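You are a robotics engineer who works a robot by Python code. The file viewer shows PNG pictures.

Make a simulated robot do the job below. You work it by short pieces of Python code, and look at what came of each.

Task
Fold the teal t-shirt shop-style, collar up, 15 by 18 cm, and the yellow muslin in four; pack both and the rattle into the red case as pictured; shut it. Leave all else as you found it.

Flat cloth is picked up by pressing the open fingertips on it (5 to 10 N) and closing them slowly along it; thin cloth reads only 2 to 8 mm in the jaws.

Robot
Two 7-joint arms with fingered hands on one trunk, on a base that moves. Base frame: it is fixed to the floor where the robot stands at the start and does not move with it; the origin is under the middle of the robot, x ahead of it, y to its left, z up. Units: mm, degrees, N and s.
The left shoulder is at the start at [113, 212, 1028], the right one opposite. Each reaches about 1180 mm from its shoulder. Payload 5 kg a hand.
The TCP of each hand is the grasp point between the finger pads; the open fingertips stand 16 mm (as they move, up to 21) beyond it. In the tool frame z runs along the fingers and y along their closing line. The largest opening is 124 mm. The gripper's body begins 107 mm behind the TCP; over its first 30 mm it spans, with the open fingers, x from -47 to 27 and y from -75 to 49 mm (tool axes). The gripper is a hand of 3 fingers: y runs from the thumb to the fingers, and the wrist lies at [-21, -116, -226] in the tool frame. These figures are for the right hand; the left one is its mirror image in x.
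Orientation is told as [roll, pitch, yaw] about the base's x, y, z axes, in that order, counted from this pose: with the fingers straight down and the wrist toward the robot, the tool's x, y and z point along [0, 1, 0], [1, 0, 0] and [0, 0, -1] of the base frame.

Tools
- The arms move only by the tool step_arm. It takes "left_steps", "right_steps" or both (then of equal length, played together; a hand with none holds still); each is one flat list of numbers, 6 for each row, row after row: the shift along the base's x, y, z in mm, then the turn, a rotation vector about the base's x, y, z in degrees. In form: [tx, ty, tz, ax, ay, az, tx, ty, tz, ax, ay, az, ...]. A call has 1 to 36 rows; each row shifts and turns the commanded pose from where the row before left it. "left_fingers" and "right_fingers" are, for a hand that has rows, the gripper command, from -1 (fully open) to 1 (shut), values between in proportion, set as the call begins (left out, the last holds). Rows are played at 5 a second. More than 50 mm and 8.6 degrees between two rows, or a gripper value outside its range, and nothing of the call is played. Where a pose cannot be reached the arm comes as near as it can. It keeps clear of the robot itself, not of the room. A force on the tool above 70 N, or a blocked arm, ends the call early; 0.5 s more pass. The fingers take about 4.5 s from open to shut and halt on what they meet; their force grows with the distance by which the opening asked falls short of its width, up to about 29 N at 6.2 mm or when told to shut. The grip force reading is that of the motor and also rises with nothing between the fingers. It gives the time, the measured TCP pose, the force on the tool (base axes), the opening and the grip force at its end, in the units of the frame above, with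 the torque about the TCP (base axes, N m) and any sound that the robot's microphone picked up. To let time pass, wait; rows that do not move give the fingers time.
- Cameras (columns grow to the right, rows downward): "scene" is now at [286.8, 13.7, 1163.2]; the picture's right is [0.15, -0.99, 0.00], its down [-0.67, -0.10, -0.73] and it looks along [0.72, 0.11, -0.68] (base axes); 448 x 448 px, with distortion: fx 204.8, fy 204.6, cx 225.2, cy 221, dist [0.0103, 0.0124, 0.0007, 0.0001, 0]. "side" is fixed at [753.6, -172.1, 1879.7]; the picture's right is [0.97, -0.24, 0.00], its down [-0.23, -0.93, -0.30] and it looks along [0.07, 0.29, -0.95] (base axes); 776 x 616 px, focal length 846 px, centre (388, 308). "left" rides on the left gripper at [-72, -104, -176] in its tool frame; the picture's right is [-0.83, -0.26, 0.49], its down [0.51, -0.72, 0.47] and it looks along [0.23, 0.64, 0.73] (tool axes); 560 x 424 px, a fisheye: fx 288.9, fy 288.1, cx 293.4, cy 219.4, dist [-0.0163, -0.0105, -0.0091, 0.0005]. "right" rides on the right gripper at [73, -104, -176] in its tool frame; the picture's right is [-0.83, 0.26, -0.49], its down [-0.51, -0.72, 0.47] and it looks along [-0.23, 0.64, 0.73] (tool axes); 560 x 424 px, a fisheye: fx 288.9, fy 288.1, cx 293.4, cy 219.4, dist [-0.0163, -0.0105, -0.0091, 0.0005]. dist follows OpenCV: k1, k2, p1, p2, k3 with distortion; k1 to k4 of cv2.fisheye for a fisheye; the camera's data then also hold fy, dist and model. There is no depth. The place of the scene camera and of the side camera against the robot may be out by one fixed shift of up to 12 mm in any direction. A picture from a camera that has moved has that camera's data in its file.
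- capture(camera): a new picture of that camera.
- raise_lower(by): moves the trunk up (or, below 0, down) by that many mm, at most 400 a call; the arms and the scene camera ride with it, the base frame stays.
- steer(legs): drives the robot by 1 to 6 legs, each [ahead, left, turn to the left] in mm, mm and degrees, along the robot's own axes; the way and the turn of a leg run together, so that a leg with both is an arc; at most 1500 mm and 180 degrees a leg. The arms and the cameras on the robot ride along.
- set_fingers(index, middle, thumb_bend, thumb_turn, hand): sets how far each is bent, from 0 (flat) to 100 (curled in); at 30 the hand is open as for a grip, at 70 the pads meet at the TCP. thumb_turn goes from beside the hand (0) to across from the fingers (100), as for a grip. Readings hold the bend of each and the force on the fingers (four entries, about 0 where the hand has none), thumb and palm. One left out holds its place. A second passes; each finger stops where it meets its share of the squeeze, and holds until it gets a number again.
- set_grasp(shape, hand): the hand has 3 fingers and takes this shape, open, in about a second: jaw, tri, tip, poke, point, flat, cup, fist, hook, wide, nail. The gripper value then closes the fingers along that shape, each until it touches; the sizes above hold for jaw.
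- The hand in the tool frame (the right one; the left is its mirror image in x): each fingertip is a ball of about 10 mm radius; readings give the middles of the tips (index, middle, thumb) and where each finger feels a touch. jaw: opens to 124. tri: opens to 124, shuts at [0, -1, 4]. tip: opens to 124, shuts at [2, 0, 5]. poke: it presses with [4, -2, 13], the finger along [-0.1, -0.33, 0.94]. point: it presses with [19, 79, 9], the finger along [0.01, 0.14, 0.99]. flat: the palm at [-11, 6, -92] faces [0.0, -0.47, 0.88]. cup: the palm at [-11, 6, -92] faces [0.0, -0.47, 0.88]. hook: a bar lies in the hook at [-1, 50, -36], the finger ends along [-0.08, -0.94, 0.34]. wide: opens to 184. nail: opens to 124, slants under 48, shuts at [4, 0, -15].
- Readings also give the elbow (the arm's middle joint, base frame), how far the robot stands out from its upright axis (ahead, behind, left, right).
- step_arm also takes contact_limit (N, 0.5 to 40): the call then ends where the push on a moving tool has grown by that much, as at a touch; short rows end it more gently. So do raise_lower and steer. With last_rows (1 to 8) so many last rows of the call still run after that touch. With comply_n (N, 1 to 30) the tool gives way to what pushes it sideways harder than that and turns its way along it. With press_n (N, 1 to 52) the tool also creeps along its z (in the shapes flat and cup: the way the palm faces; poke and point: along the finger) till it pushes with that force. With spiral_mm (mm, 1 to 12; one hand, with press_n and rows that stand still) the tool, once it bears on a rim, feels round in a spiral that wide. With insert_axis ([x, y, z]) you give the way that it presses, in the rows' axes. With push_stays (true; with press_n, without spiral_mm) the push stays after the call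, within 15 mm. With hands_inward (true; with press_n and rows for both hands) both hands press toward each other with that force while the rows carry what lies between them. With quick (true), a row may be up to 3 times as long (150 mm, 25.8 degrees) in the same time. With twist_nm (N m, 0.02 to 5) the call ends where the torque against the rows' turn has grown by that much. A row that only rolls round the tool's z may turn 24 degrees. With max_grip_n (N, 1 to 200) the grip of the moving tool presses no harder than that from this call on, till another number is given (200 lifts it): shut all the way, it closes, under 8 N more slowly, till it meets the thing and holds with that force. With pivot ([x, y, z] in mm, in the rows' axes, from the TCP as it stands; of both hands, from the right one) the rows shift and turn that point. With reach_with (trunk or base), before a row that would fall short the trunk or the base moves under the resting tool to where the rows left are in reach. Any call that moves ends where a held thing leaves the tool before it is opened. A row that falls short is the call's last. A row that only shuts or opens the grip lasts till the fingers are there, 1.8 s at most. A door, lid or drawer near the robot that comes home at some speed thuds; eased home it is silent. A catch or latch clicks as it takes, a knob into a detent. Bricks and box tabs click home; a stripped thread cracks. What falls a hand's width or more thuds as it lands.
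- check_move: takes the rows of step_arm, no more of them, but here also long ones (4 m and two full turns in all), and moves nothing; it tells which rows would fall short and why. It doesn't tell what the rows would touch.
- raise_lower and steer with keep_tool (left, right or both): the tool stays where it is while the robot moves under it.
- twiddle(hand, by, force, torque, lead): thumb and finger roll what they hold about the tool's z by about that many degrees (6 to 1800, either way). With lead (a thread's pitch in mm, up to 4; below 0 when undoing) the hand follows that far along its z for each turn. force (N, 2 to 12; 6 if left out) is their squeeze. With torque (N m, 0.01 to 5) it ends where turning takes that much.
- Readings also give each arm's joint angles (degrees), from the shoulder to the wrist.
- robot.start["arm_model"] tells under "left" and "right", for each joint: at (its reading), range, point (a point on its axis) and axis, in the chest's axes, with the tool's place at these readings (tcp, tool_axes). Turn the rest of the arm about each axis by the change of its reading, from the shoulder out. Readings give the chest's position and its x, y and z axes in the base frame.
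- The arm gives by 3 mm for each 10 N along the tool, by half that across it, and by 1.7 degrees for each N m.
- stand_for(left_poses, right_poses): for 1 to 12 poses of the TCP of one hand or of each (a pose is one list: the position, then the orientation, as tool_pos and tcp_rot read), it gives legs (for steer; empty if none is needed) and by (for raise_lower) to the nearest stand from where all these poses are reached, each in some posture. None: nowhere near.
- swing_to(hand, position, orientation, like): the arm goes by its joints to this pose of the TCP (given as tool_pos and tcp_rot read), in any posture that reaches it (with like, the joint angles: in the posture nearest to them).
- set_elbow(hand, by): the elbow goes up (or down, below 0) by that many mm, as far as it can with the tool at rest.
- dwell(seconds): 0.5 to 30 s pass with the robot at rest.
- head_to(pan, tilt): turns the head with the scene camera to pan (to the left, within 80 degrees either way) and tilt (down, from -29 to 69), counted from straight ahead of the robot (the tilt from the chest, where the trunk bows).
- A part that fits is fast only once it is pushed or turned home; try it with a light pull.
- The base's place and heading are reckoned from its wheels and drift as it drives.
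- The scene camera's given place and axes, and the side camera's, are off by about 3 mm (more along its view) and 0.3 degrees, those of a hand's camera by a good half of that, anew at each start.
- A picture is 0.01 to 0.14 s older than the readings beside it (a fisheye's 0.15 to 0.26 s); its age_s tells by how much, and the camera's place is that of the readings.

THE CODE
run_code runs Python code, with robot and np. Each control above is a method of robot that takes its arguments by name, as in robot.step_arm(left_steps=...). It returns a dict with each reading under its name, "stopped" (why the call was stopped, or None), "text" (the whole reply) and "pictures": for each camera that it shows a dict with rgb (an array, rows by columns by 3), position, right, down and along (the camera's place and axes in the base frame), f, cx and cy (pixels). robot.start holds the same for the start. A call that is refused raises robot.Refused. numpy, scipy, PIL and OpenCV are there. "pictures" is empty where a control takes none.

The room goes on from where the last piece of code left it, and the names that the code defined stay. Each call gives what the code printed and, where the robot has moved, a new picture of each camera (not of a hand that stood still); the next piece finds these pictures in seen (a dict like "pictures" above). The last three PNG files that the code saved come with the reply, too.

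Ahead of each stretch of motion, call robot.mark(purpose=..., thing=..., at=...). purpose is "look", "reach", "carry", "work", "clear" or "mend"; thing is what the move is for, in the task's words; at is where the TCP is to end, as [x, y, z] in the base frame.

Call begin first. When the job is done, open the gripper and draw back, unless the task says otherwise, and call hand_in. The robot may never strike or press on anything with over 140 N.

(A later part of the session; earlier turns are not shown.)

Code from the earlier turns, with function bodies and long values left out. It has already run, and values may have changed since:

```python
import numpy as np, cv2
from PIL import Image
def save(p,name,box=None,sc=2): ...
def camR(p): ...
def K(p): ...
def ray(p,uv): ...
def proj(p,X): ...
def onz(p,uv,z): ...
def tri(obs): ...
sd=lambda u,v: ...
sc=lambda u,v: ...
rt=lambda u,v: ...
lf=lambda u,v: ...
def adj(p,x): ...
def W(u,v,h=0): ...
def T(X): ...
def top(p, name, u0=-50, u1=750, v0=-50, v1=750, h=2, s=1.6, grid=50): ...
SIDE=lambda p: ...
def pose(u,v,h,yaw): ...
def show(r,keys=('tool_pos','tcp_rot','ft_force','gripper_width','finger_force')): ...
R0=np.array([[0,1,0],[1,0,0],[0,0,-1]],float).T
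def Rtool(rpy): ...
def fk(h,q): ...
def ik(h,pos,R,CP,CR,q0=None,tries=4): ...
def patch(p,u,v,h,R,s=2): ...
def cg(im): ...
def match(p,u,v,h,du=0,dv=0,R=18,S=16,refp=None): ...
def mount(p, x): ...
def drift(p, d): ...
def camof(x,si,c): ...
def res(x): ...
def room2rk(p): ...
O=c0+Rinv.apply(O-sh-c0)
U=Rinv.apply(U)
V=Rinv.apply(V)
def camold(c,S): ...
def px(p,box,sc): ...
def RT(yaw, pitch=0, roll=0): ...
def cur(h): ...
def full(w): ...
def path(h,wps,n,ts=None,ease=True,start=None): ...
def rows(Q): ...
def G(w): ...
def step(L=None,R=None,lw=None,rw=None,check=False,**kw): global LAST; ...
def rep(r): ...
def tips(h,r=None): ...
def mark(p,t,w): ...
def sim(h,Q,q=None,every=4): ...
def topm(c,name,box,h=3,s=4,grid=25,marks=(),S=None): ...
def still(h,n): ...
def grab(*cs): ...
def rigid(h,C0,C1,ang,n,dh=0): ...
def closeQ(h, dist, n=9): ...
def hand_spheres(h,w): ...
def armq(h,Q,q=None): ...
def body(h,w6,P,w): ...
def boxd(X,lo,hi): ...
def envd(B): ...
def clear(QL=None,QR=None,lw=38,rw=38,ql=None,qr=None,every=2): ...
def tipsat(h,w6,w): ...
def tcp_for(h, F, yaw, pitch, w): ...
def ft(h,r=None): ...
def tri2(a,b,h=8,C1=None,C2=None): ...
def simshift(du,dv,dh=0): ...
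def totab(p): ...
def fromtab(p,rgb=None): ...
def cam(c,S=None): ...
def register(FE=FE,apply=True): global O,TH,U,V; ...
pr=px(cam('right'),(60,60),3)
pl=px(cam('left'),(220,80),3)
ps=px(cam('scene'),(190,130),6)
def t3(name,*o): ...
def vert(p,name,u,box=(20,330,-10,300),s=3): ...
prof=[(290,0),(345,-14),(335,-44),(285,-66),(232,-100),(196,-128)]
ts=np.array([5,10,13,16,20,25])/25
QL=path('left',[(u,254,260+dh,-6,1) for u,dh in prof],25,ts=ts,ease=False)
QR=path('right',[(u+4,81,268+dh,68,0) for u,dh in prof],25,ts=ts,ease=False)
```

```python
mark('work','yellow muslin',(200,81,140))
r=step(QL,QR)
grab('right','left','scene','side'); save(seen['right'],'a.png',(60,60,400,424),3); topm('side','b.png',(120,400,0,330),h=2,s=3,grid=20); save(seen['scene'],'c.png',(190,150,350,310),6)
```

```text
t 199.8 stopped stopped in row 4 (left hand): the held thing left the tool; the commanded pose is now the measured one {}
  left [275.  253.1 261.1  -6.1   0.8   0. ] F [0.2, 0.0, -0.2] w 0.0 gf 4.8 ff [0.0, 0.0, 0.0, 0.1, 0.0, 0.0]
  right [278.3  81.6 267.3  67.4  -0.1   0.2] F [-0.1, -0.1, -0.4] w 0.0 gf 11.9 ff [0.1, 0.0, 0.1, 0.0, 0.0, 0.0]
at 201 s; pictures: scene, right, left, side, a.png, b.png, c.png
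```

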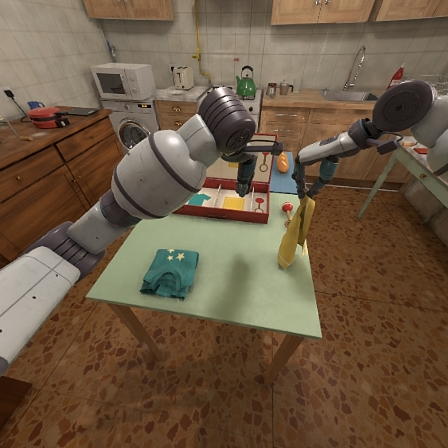

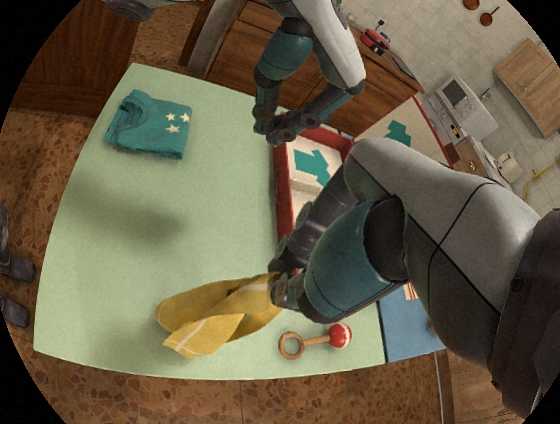

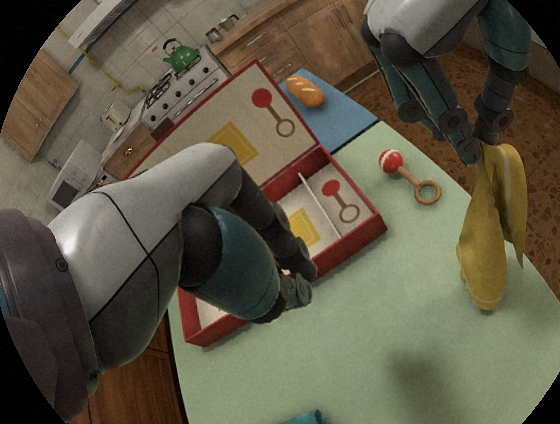

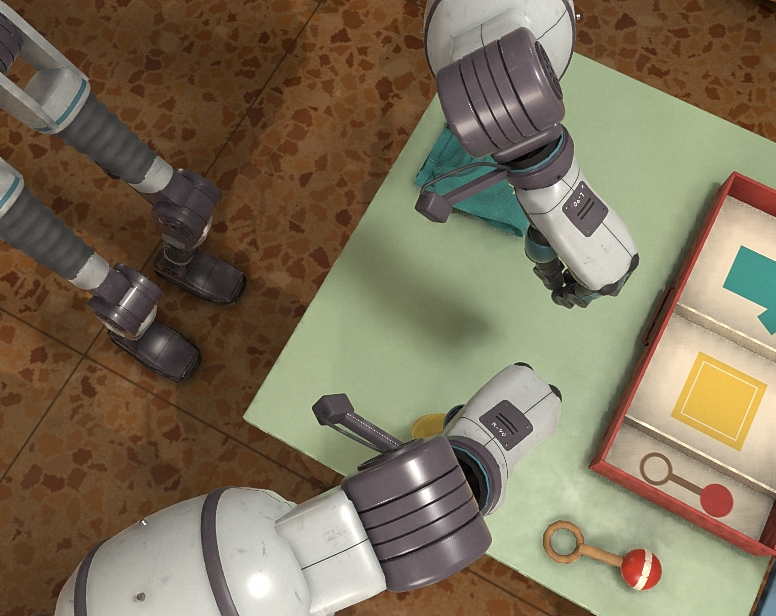

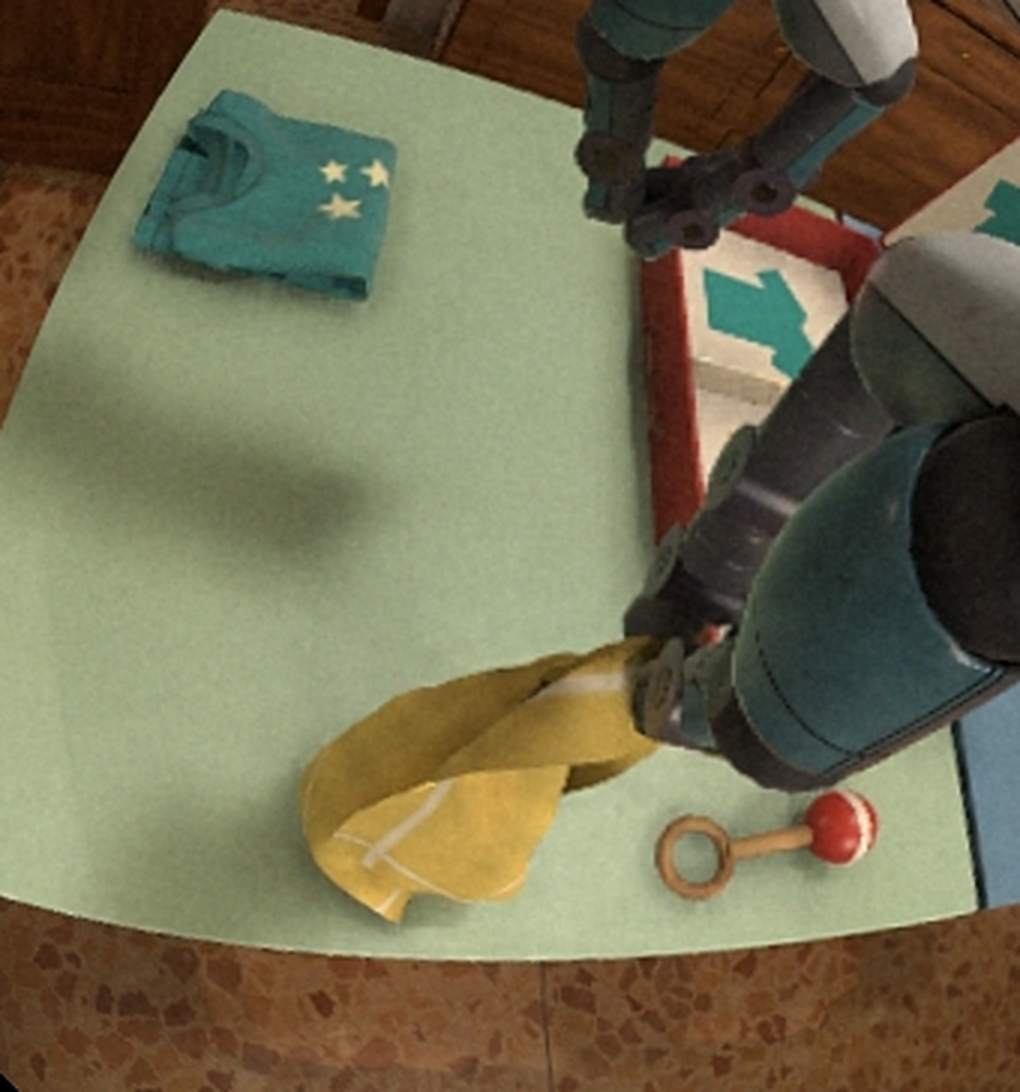

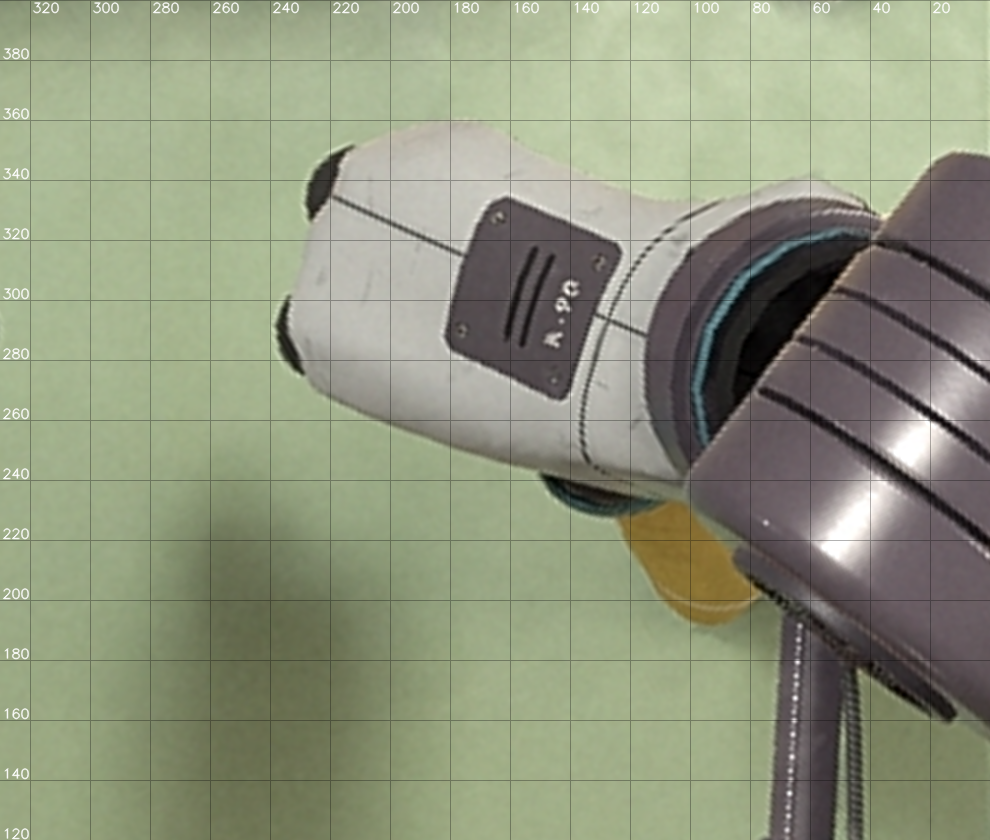

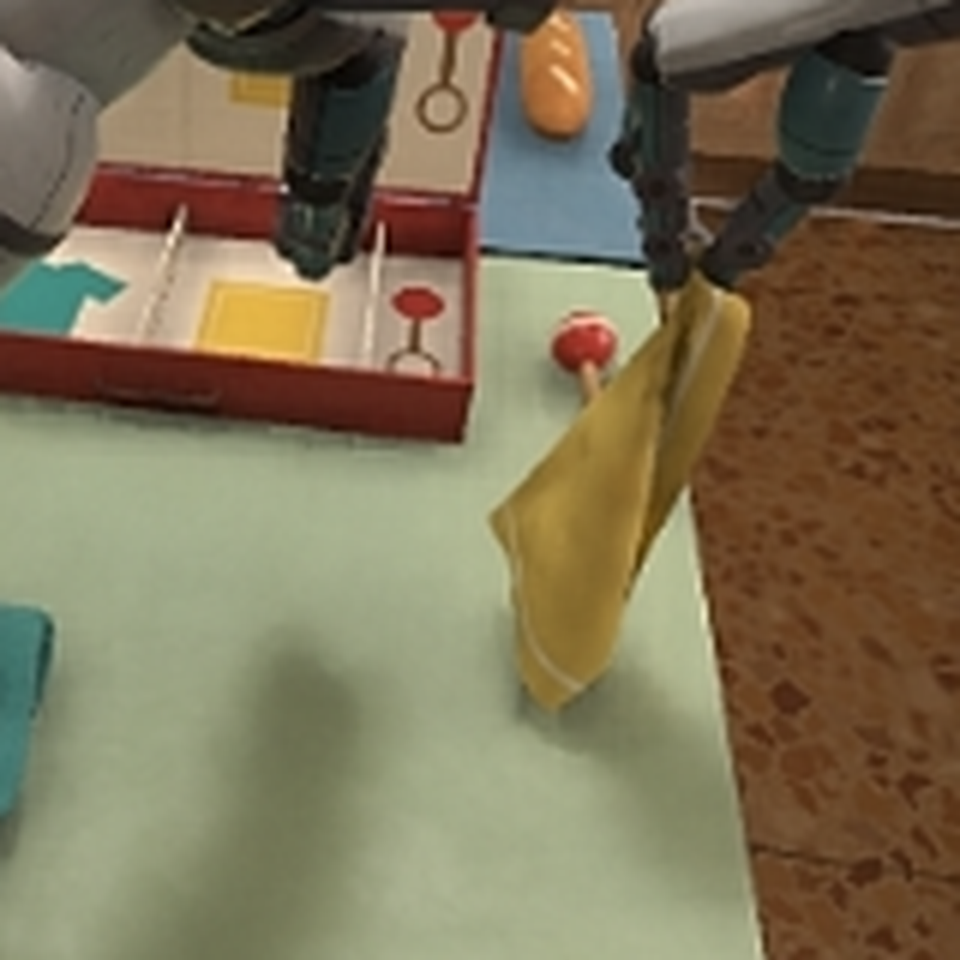

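```python
r=robot.dwell(seconds=1.0); LAST=r; rep(r)
grab('right','left','scene','side'); save(seen['right'],'a.png',(130,230,330,390),5); save(seen['left'],'b.png',(420,120,560,340),5); save(seen['scene'],'c.png',(255,175,335,285),10)
```

```text
t 204.4 stopped None {}
  left [273.7 253.2 261.8  -6.1   0.8   0. ] F [-0.2, -0.1, -0.6] w 0.0 gf 3.5 ff [0.1, 0.0, 0.1, 0.0, 0.0, 0.0]
  right [277.1  81.  268.1  67.3  -0.    0. ] F [-0.1, -0.2, -0.4] w 0.0 gf 12.1 ff [0.1, 0.0, 0.1, 0.0, 0.0, 0.0]
at 205 s; pictures: scene, side, a.png, b.png, c.png
```

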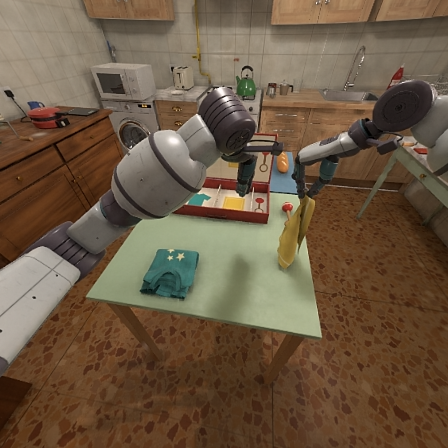

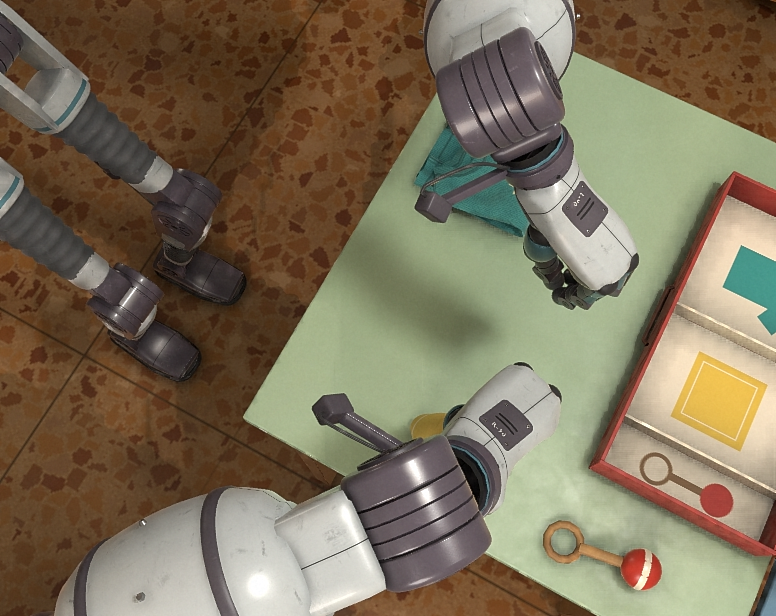

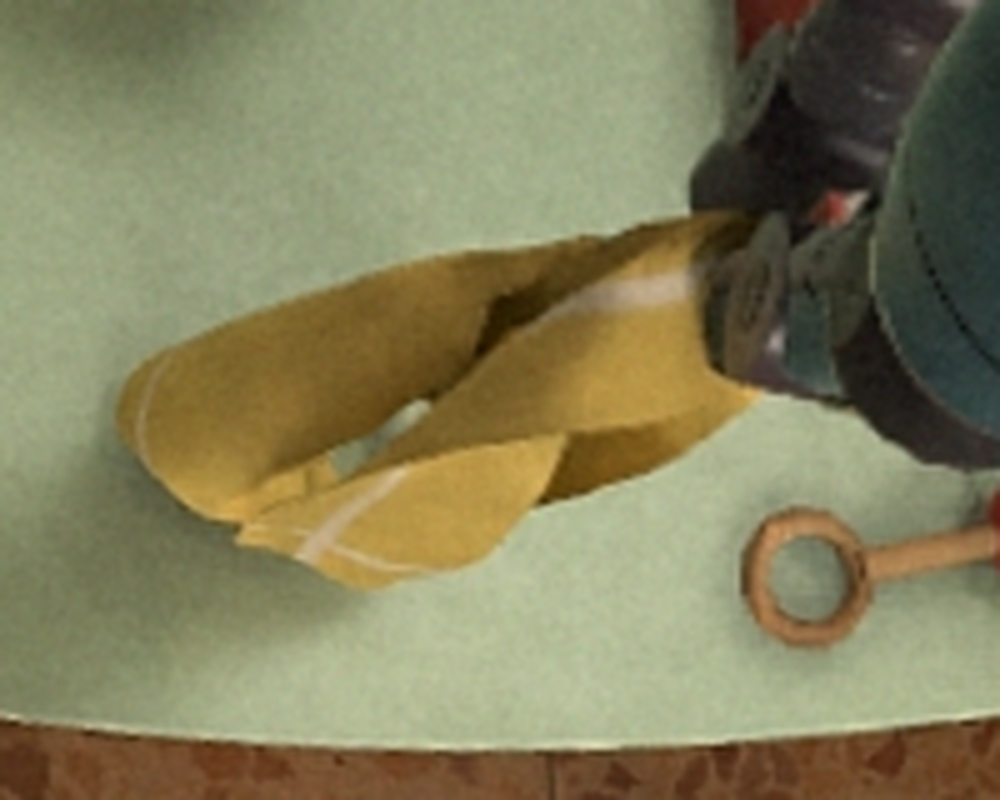

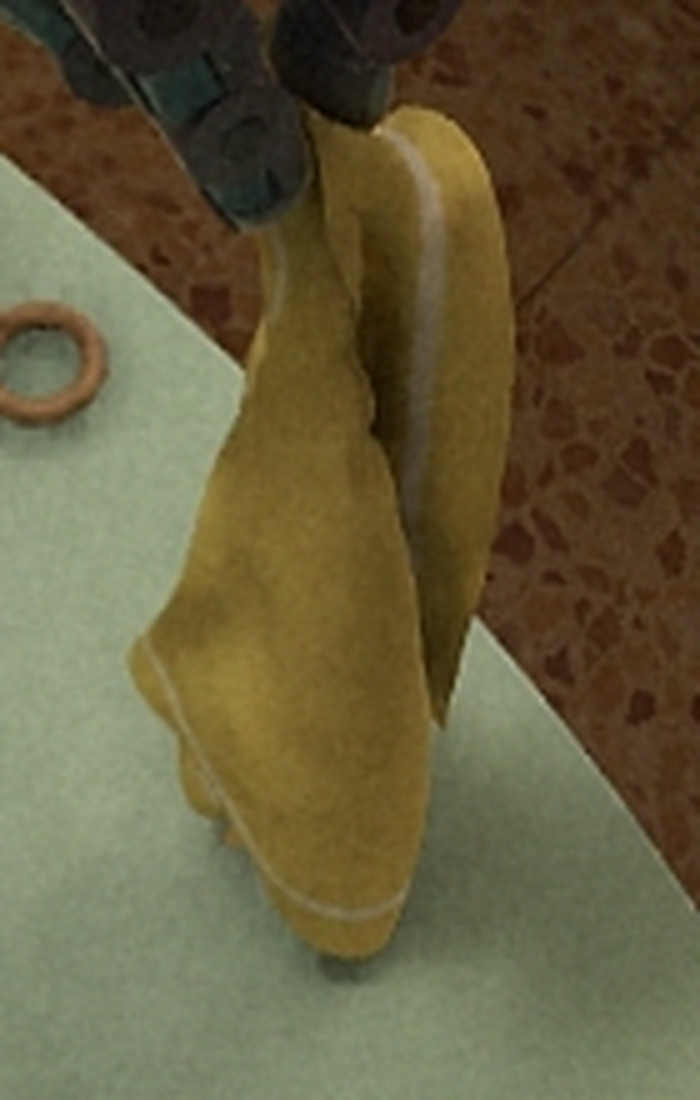

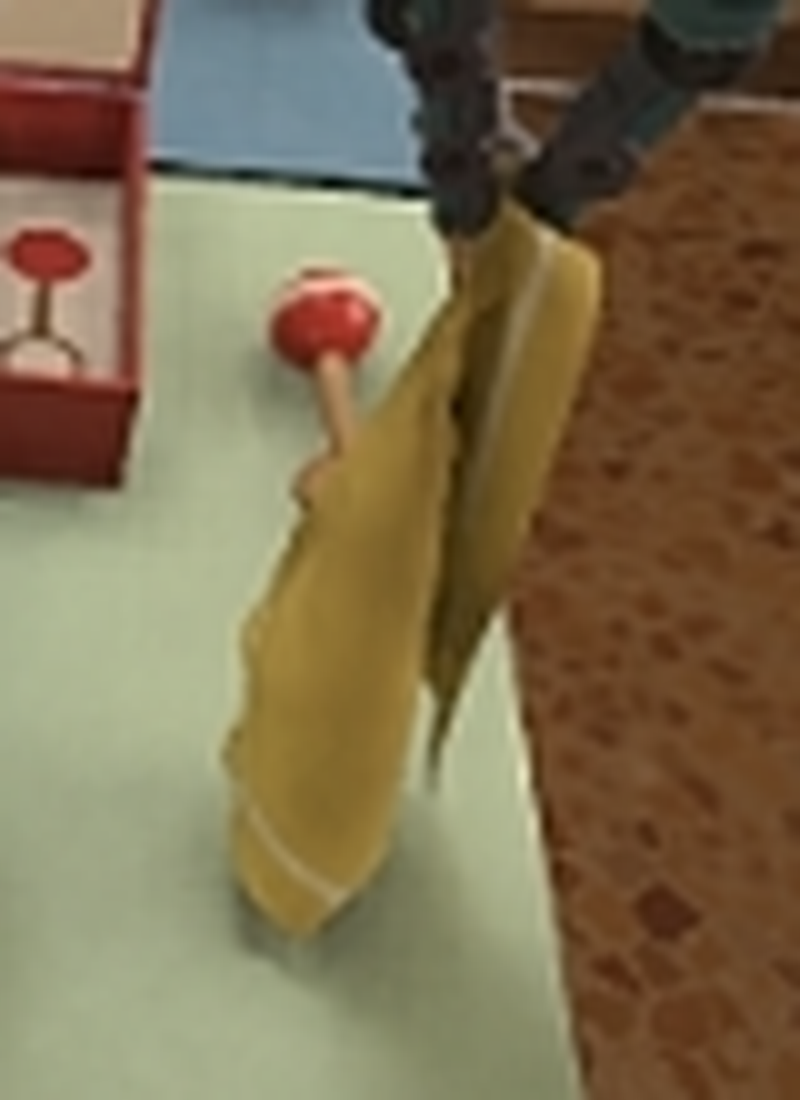

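```python
pr=px(cam('right'),(130,230),5); pl=px(cam('left'),(420,120),5); ps=px(cam('scene'),(255,175),10)
t3('C',pr(237,543),pl(443,728),ps(433,800))
t3('flute',pr(120,410),pl(355,955),ps(300,935))
QR=path('right',[(262,95,315,45,0),(250,120,335,0,8)],15)
QL=path('left',[(262,300,245,-4,2,-22),(245,300,205,0,4,-55)],15)
step(QL,QR,check=True); print(clear(QL,QR,44,0))
```

```text
C [222.  55.  59.] [array([-0.3,  0.2]), array([ 0.4, -0.7]), array([-0.4, -0. ])]
flute [193.  97.  14.] [array([0.7, 0.3]), array([ 3.9, -2.2]), array([-2. , -0.1])]
left_steps 15 9.9 4.7
right_steps 15 10.4 5.9
every row is in reach
{'hands': (81, (14, 4), 0)}
(array([ 45.7,  31.7, -13.4, 117.5,  59.7, -60.5,  48.1]), array([111.4,  45. , -73.4, 122.7,  50.5, -91.3,  72.8]))
at 205 s; pictures: scene, side
```

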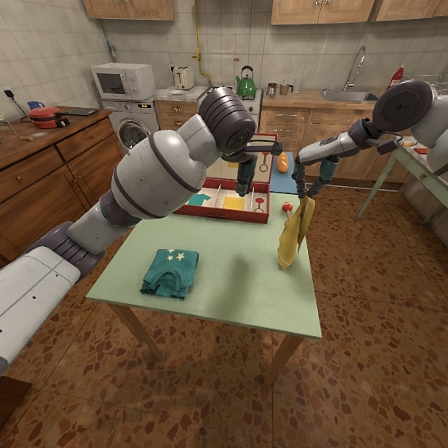

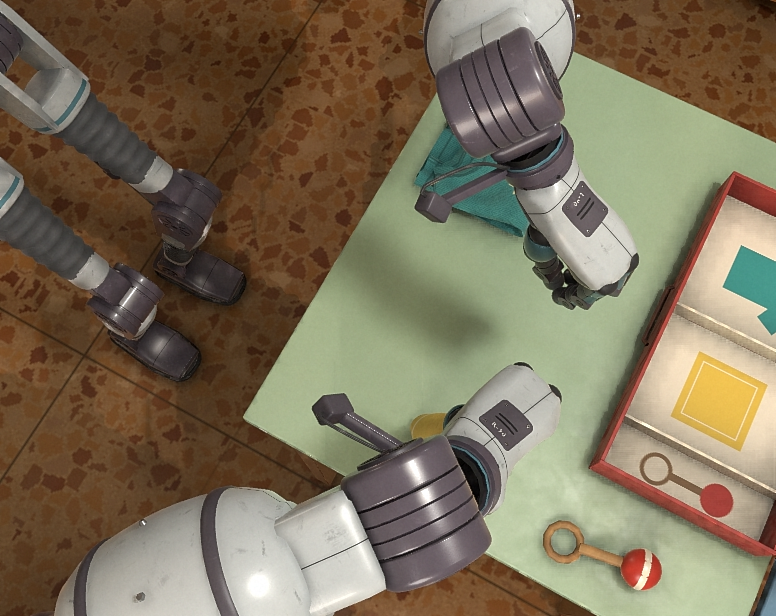

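```python
QR=path('right',[(264,95,322,45,0),(255,120,345,-10,6)],16)
QL=path('left',[(255,300,245,-2,2,-22),(215,305,205,10,4,-55)],16)
print(clear(QL,QR,44,0))
mark('mend','yellow muslin',(215,305,205))
r=step(QL,QR,lw=40)
LAST=robot.dwell(seconds=0.8)
grab('right','left','scene','side'); save(seen['right'],'a.png',(130,180,400,424),4); save(seen['left'],'b.png',None,2); save(seen['scene'],'c.png',(235,135,335,265),8)
```

```text
{'hands': (81, (14, 4), 0)}
(array([ 39.5,  31.4, -11.9, 126.7,  45.3, -61. ,  61.5]), array([114. ,  41.6, -74.8, 119.9,  52. , -99. ,  80.9]))
t 209.0 stopped None {}
  left [215.3 305.2 205.5  10.2   4.  -55. ] F [-0.1, 0.0, -0.2] w 37.2 gf 0.0 ff [0.0, 0.0, 0.0, 0.1, 0.0, 0.0]
  right [255.  119.9 345.2 -10.    6.    0.2] F [-0.3, 0.1, -0.3] w 0.0 gf 12.6 ff [0.1, 0.1, 0.0, 0.1, 0.0, 0.1]
at 210 s; pictures: scene, right, left, side, a.png, b.png, c.png
```

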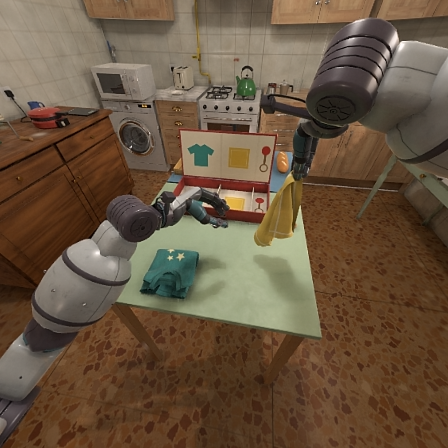

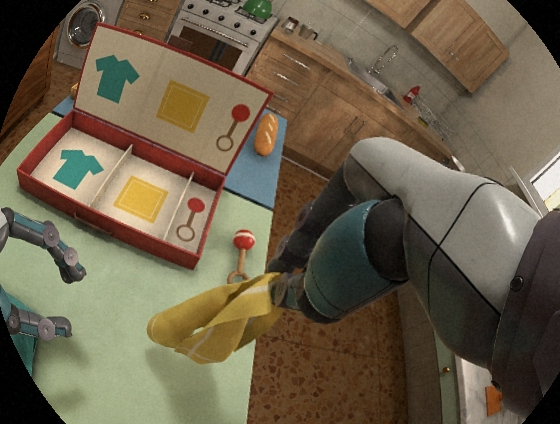

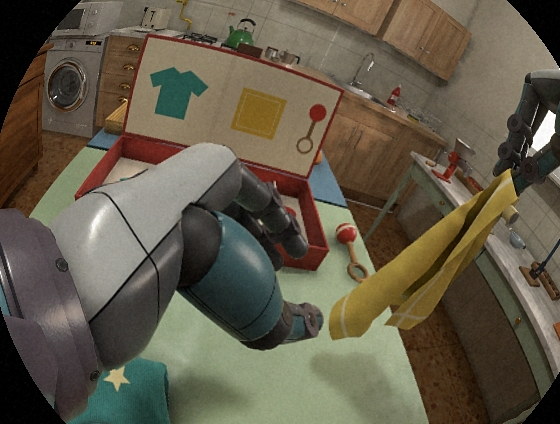

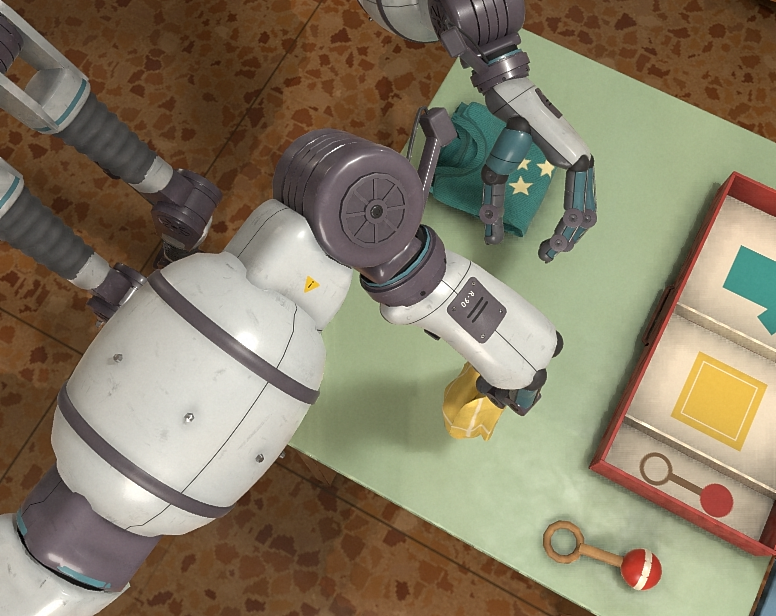

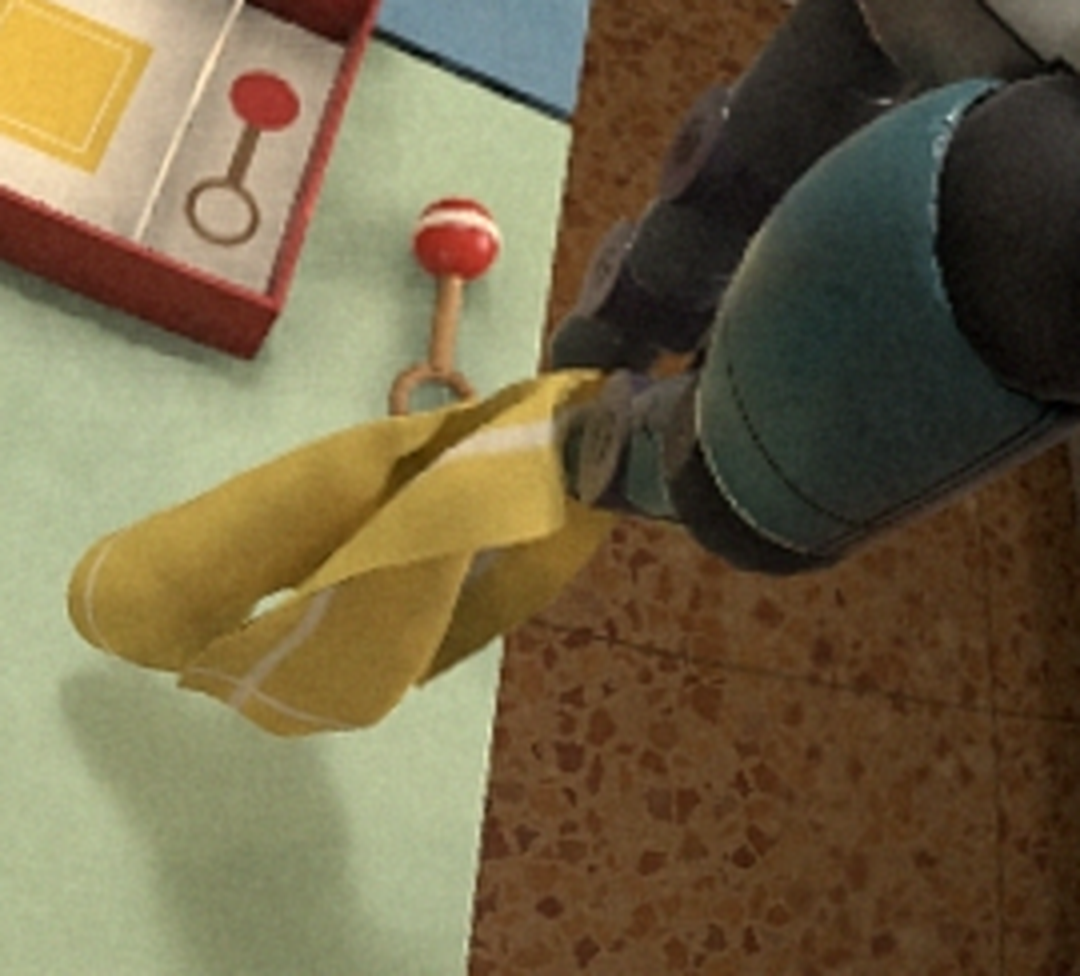

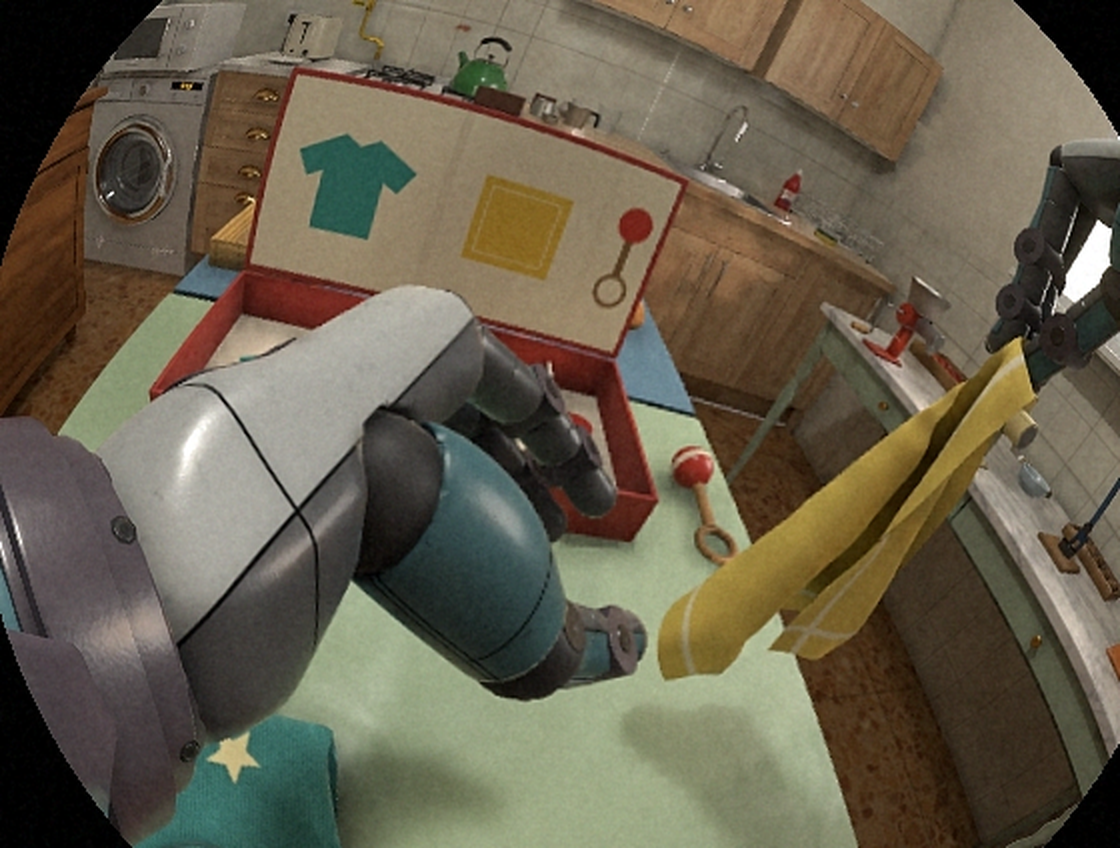

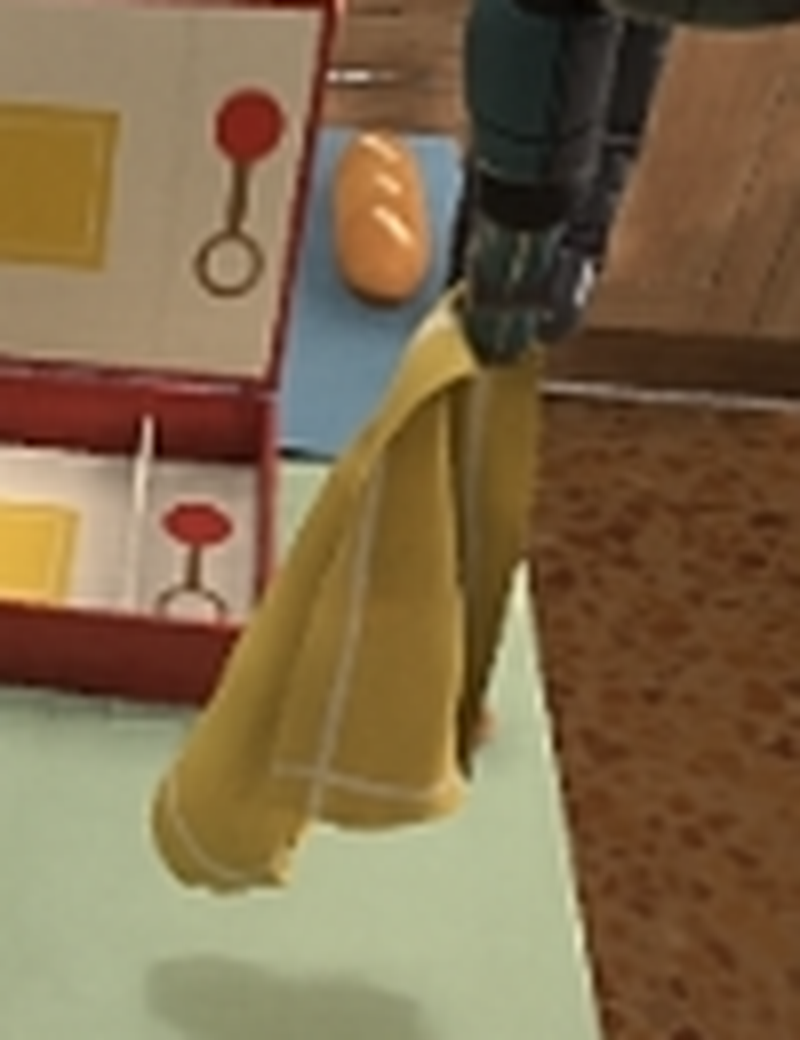

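```python
save(seen['left'],'a.png',(320,230,480,350),7); save(seen['right'],'b.png',(140,280,280,375),8); save(seen['side'],'c.png',(430,350,520,450),10)
pr=px(cam('right'),(130,180),4); pl=px(cam('left'),(0,0),2); ps=px(cam('scene'),(235,135),8)
t3('C',pr(178,685),pl(768,649),ps(265,800))
t3('cross',pr(250,690),pl(806,633),ps(320,775))
t3('stub BC',pr(185,668),pl(783,627),ps(275,768))
t3('stub CD',pr(232,708),pl(795,655),ps(313,818))
t3('flute right',pr(375,725),pl(850,640),ps(460,795))
t3('big flute',pr(68,600),pl(662,650),ps(152,825))
```

```text
C [221. 165. 137.] [array([0.4, 0.3]), array([ 0.3, -1.1]), array([-0.3,  0.3])]
cross [223. 145. 151.] [array([-0.3,  0.1]), array([ 0.4, -1.2]), array([-0. ,  0.4])]
stub BC [224. 164. 153.] [array([1.5, 0.2]), array([0.3, 0.1]), array([-0.7,  0.1])]
stub CD [217. 145. 136.] [array([0.6, 1.4]), array([-0.9, -1. ]), array([-0.1, -0.1])]
flute right [225.  96. 144.] [array([3.3, 0.6]), array([ 0.9, -2.4]), array([-1.8,  1.1])]
big flute [247. 205.  89.] [array([0.3, 1. ]), array([-0.6, -0.8]), array([ 0. , -0.1])]
at 210 s; pictures: a.png, b.png, c.png
```

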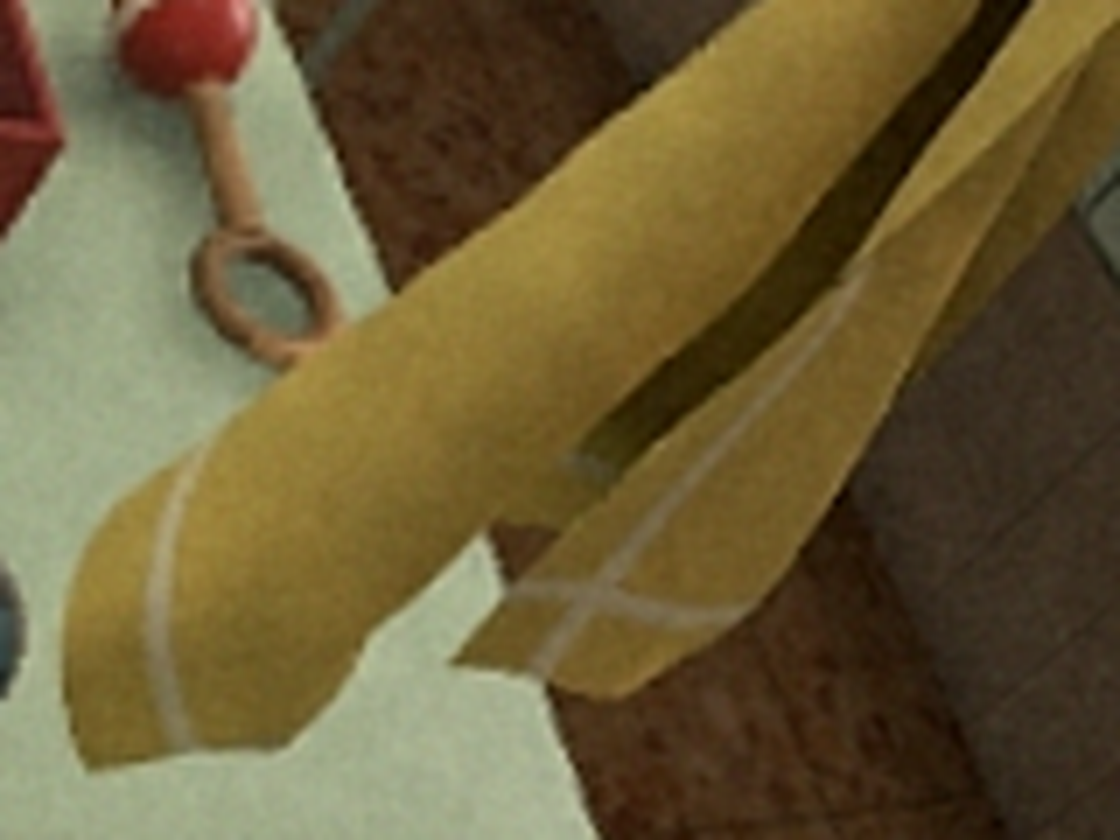

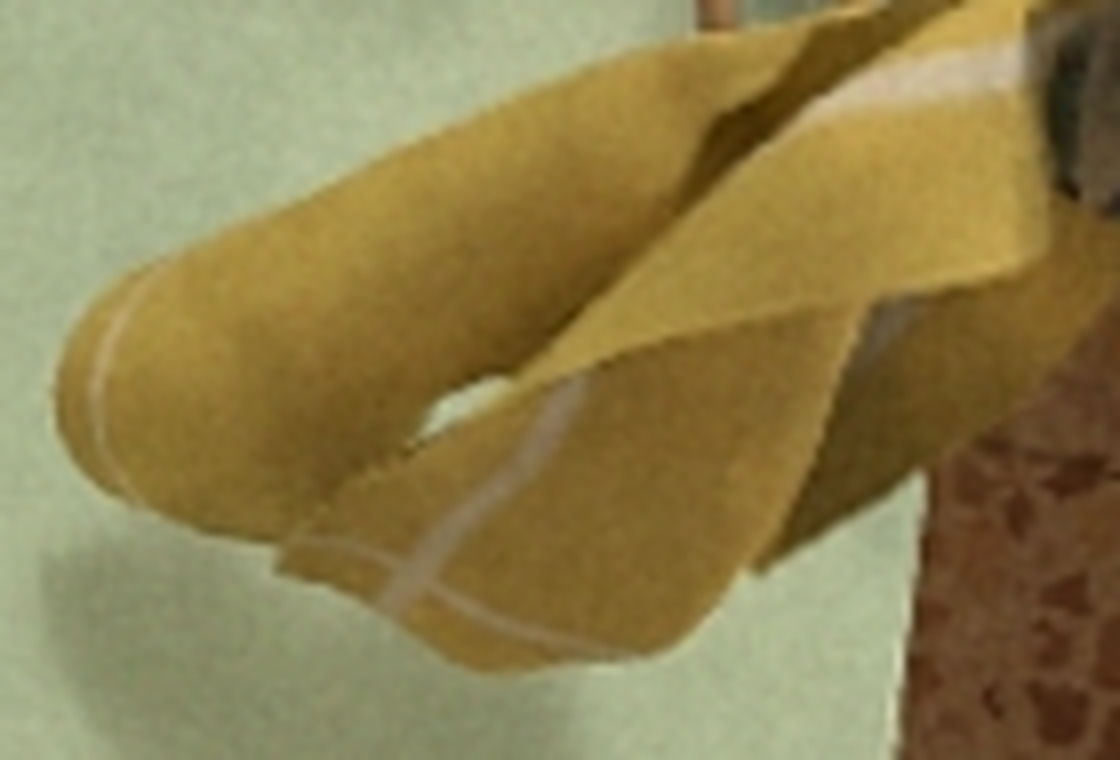

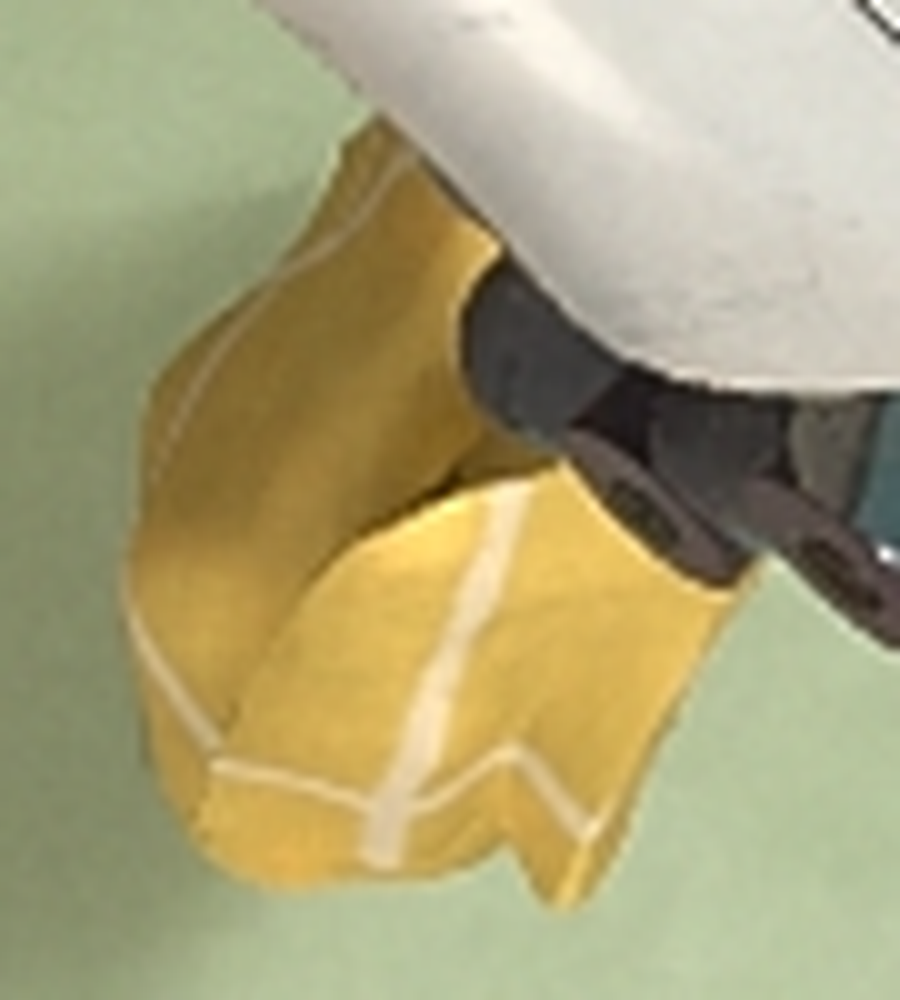

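```python
def ymask(p,dark=True):
    im=cv2.GaussianBlur(p['rgb'],(0,0),.6); hsv=cv2.cvtColor(im,cv2.COLOR_RGB2HSV).astype(int)
    green=(hsv[...,0]>33)&(hsv[...,0]<75)&(hsv[...,1]<110)
    floor=(hsv[...,0]<17)
    return ~(green|floor)
def slices(hs,box=(180,300,60,240),s=4):
    u0,u1,v0,v1=box; uu=u1-np.arange(int((u1-u0)*s))/s; vv=v1-np.arange(int((v1-v0)*s))/s; VV,UU=np.meshgrid(vv,uu); out=[]
    for h in hs:
        X=(O+UU[...,None]*U+VV[...,None]*V+np.array([0,0,h])).reshape(-1,3); m=np.ones(UU.shape,np.float32)
        for c in('left','right','side','scene'):
            p=cam(c); uv=proj(p,X).reshape(UU.shape+(2,)).astype(np.float32); m*=cv2.remap(ymask(p).astype(np.float32),uv[...,0],uv[...,1],cv2.INTER_LINEAR)
        im=np.dstack([m*255,m*210,m*40]).astype(np.uint8)
        for u in range(u0,u1,20): cv2.line(im,(0,(u1-u)*s),(im.shape[1],(u1-u)*s),(90,90,90)); cv2.putText(im,str(u),(2,(u1-u)*s-2),0,.4,(255,255,255))
        for v in range(v0,v1,20): cv2.line(im,((v1-v)*s,0),((v1-v)*s,im.shape[0]),(90,90,90)); cv2.putText(im,str(v),((v1-v)*s,12),0,.4,(255,255,255))
        cv2.putText(im,'h%d'%h,(40,40),0,.7,(255,255,255),2); out.append(im)
    return out
o=slices([80,110,140,155,175,205],s=3); Image.fromarray(np.vstack([np.hstack(o[:2]),np.hstack(o[2:4]),np.hstack(o[4:])])).save('a.png')
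pl=px(cam('left'),(320,230),7); pr=px(cam('right'),(140,280),8); pz=px(cam('side'),(430,350),10)
t3('A',pr(760,572),ps(470,775))
t3('C',pr(275,570),pl(452,662),pz(195,840))
t3('cross',pr(420,585),pl(600,598),pz(395,805))
t3('BC edge',pr(520,385),pl(845,280),pz(360,540))
t3('D',pl(85,772),ps(165,875)); t3('rim',pl(285,748),ps(285,885))
```

```text
A [243.  86. 143.] [array([0.6, 0.1]), array([-0.3,  0. ])]
C [242. 123.  78.] [array([23.5,  1.2]), array([-6.4,  8. ]), array([ 10.2, -21.6])]
cross [246. 115. 113.] [array([16.9, -5.4]), array([-9.3,  2. ]), array([ -7.5, -16. ])]
BC edge [246. 125. 203.] [array([17.3,  3.8]), array([-5.8,  4.5]), array([  7.3, -13.3])]
D [232. 197.  73.] [array([ 0.1, -0.2]), array([-0. ,  0.1])]
rim [242. 146.  66.] [array([-0.,  0.]), array([0., 0.])]
at 210 s; pictures: a.png
```

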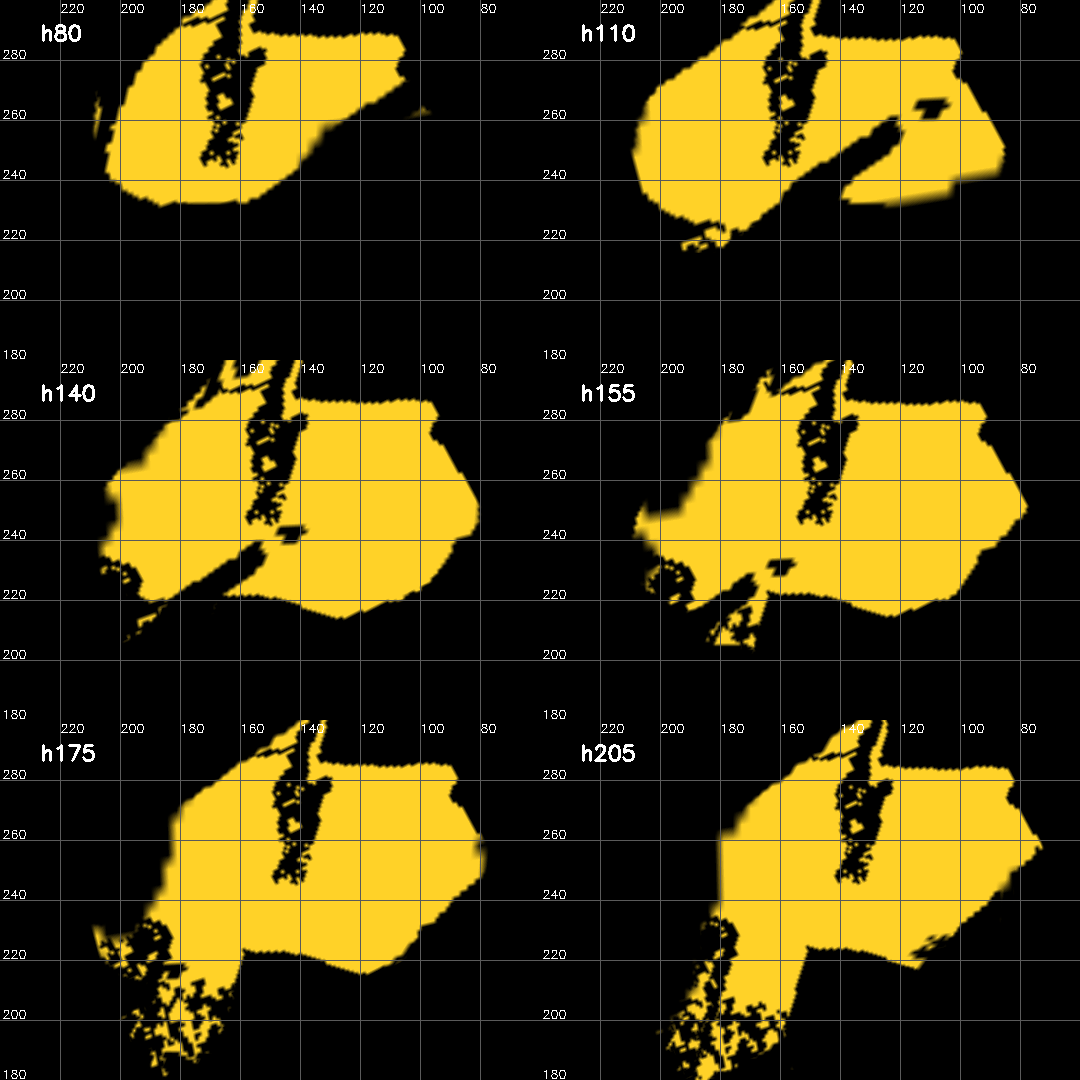

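```python
def tcpF(h,F,yaw,pitch,roll,w):
    t=tipsat(h,np.array([0,0,0,yaw,pitch,roll],float),w)[:2].mean(0); return tuple(np.array(F)-t)+(yaw,pitch,roll)
def sph(h,w6,w):
    S=hand_spheres(h,w); return np.c_[T(W(*w6[:3])+S[:,:3]@(RT(*w6[3:]).as_matrix()@R0).T),S[:,3]]
yw,ro=55,-70
Pa=tcpF('left',(192,181,122),yw,0,ro,44); Pb=tcpF('left',(235,148,110),yw,0,ro,44); Pc=tcpF('left',(237,146,154),yw,0,ro,44)
print(np.round([Pa,Pb,Pc],1)); print(sph('left',Pb,44).round(0))
QL=path('left',[(175,230,160,38,2,-65),Pa,Pb],20)
step(QL,None,check=True); ql,_=clear(QL,None,44,0); print(ql.round()); print(armq('left',QL[::4])[-1][1].round())
QL2=path('left',[Pc,(225,170,190,45,0,-60),(250,290,300,5,0,-8)],20,start=QL[-1]); print(clear(QL2,None,0,0,ql=ql))
```

```text
[[171.5 156.3 126.7  55.    0.  -70. ]
 [214.5 123.3 114.7  55.    0.  -70. ]
 [216.5 121.3 158.7  55.    0.  -70. ]]
[[239. 146. 122.  10.]
 [234. 170. 128.  12.]
 [219. 193. 137.  13.]
 [190. 206. 149.  12.]
 [162. 215. 159.  17.]
 [231. 150.  98.  10.]
 [227. 175. 105.  12.]
 [212. 198. 114.  13.]
 [183. 211. 125.  12.]
 [155. 220. 136.  17.]
 [199.  95. 114.  10.]
 [173.  97. 121.  13.]
 [142. 109. 133.  18.]
 [112. 132. 147.  24.]
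 [126. 204. 153.  34.]
 [ 81. 186. 159.  38.]
 [ 33. 175. 167.  40.]
 [ 40. 119. 243.  27.]
 [ 15. 135. 219.  12.]]
left_steps 20 15.4 4.4
every row is in reach
{'hands': (183, (17, 11), 20)}
[ 15. -20. -24. 119. -44. -42.  95.]
[[-389.  332.  460.]
 [-390.  416.  460.]
 [-409.  379.  323.]
 [-421.  279.    2.]
 [-289.  228.   36.]
 [ -31.  154.  172.]
 [  21.  158.  157.]]
{'hands': (-22, (17, 17), 20), 'Ltable': (52, 24, 16)}
(array([  74.2,   19.5,  -27.4,  119. ,   28.4, -115. ,   47.1]), array([115.5,  41.9, -76.5, 120. ,  52.7, -97.9,  81.7]))
at 210 s; pictures: scene, side
```

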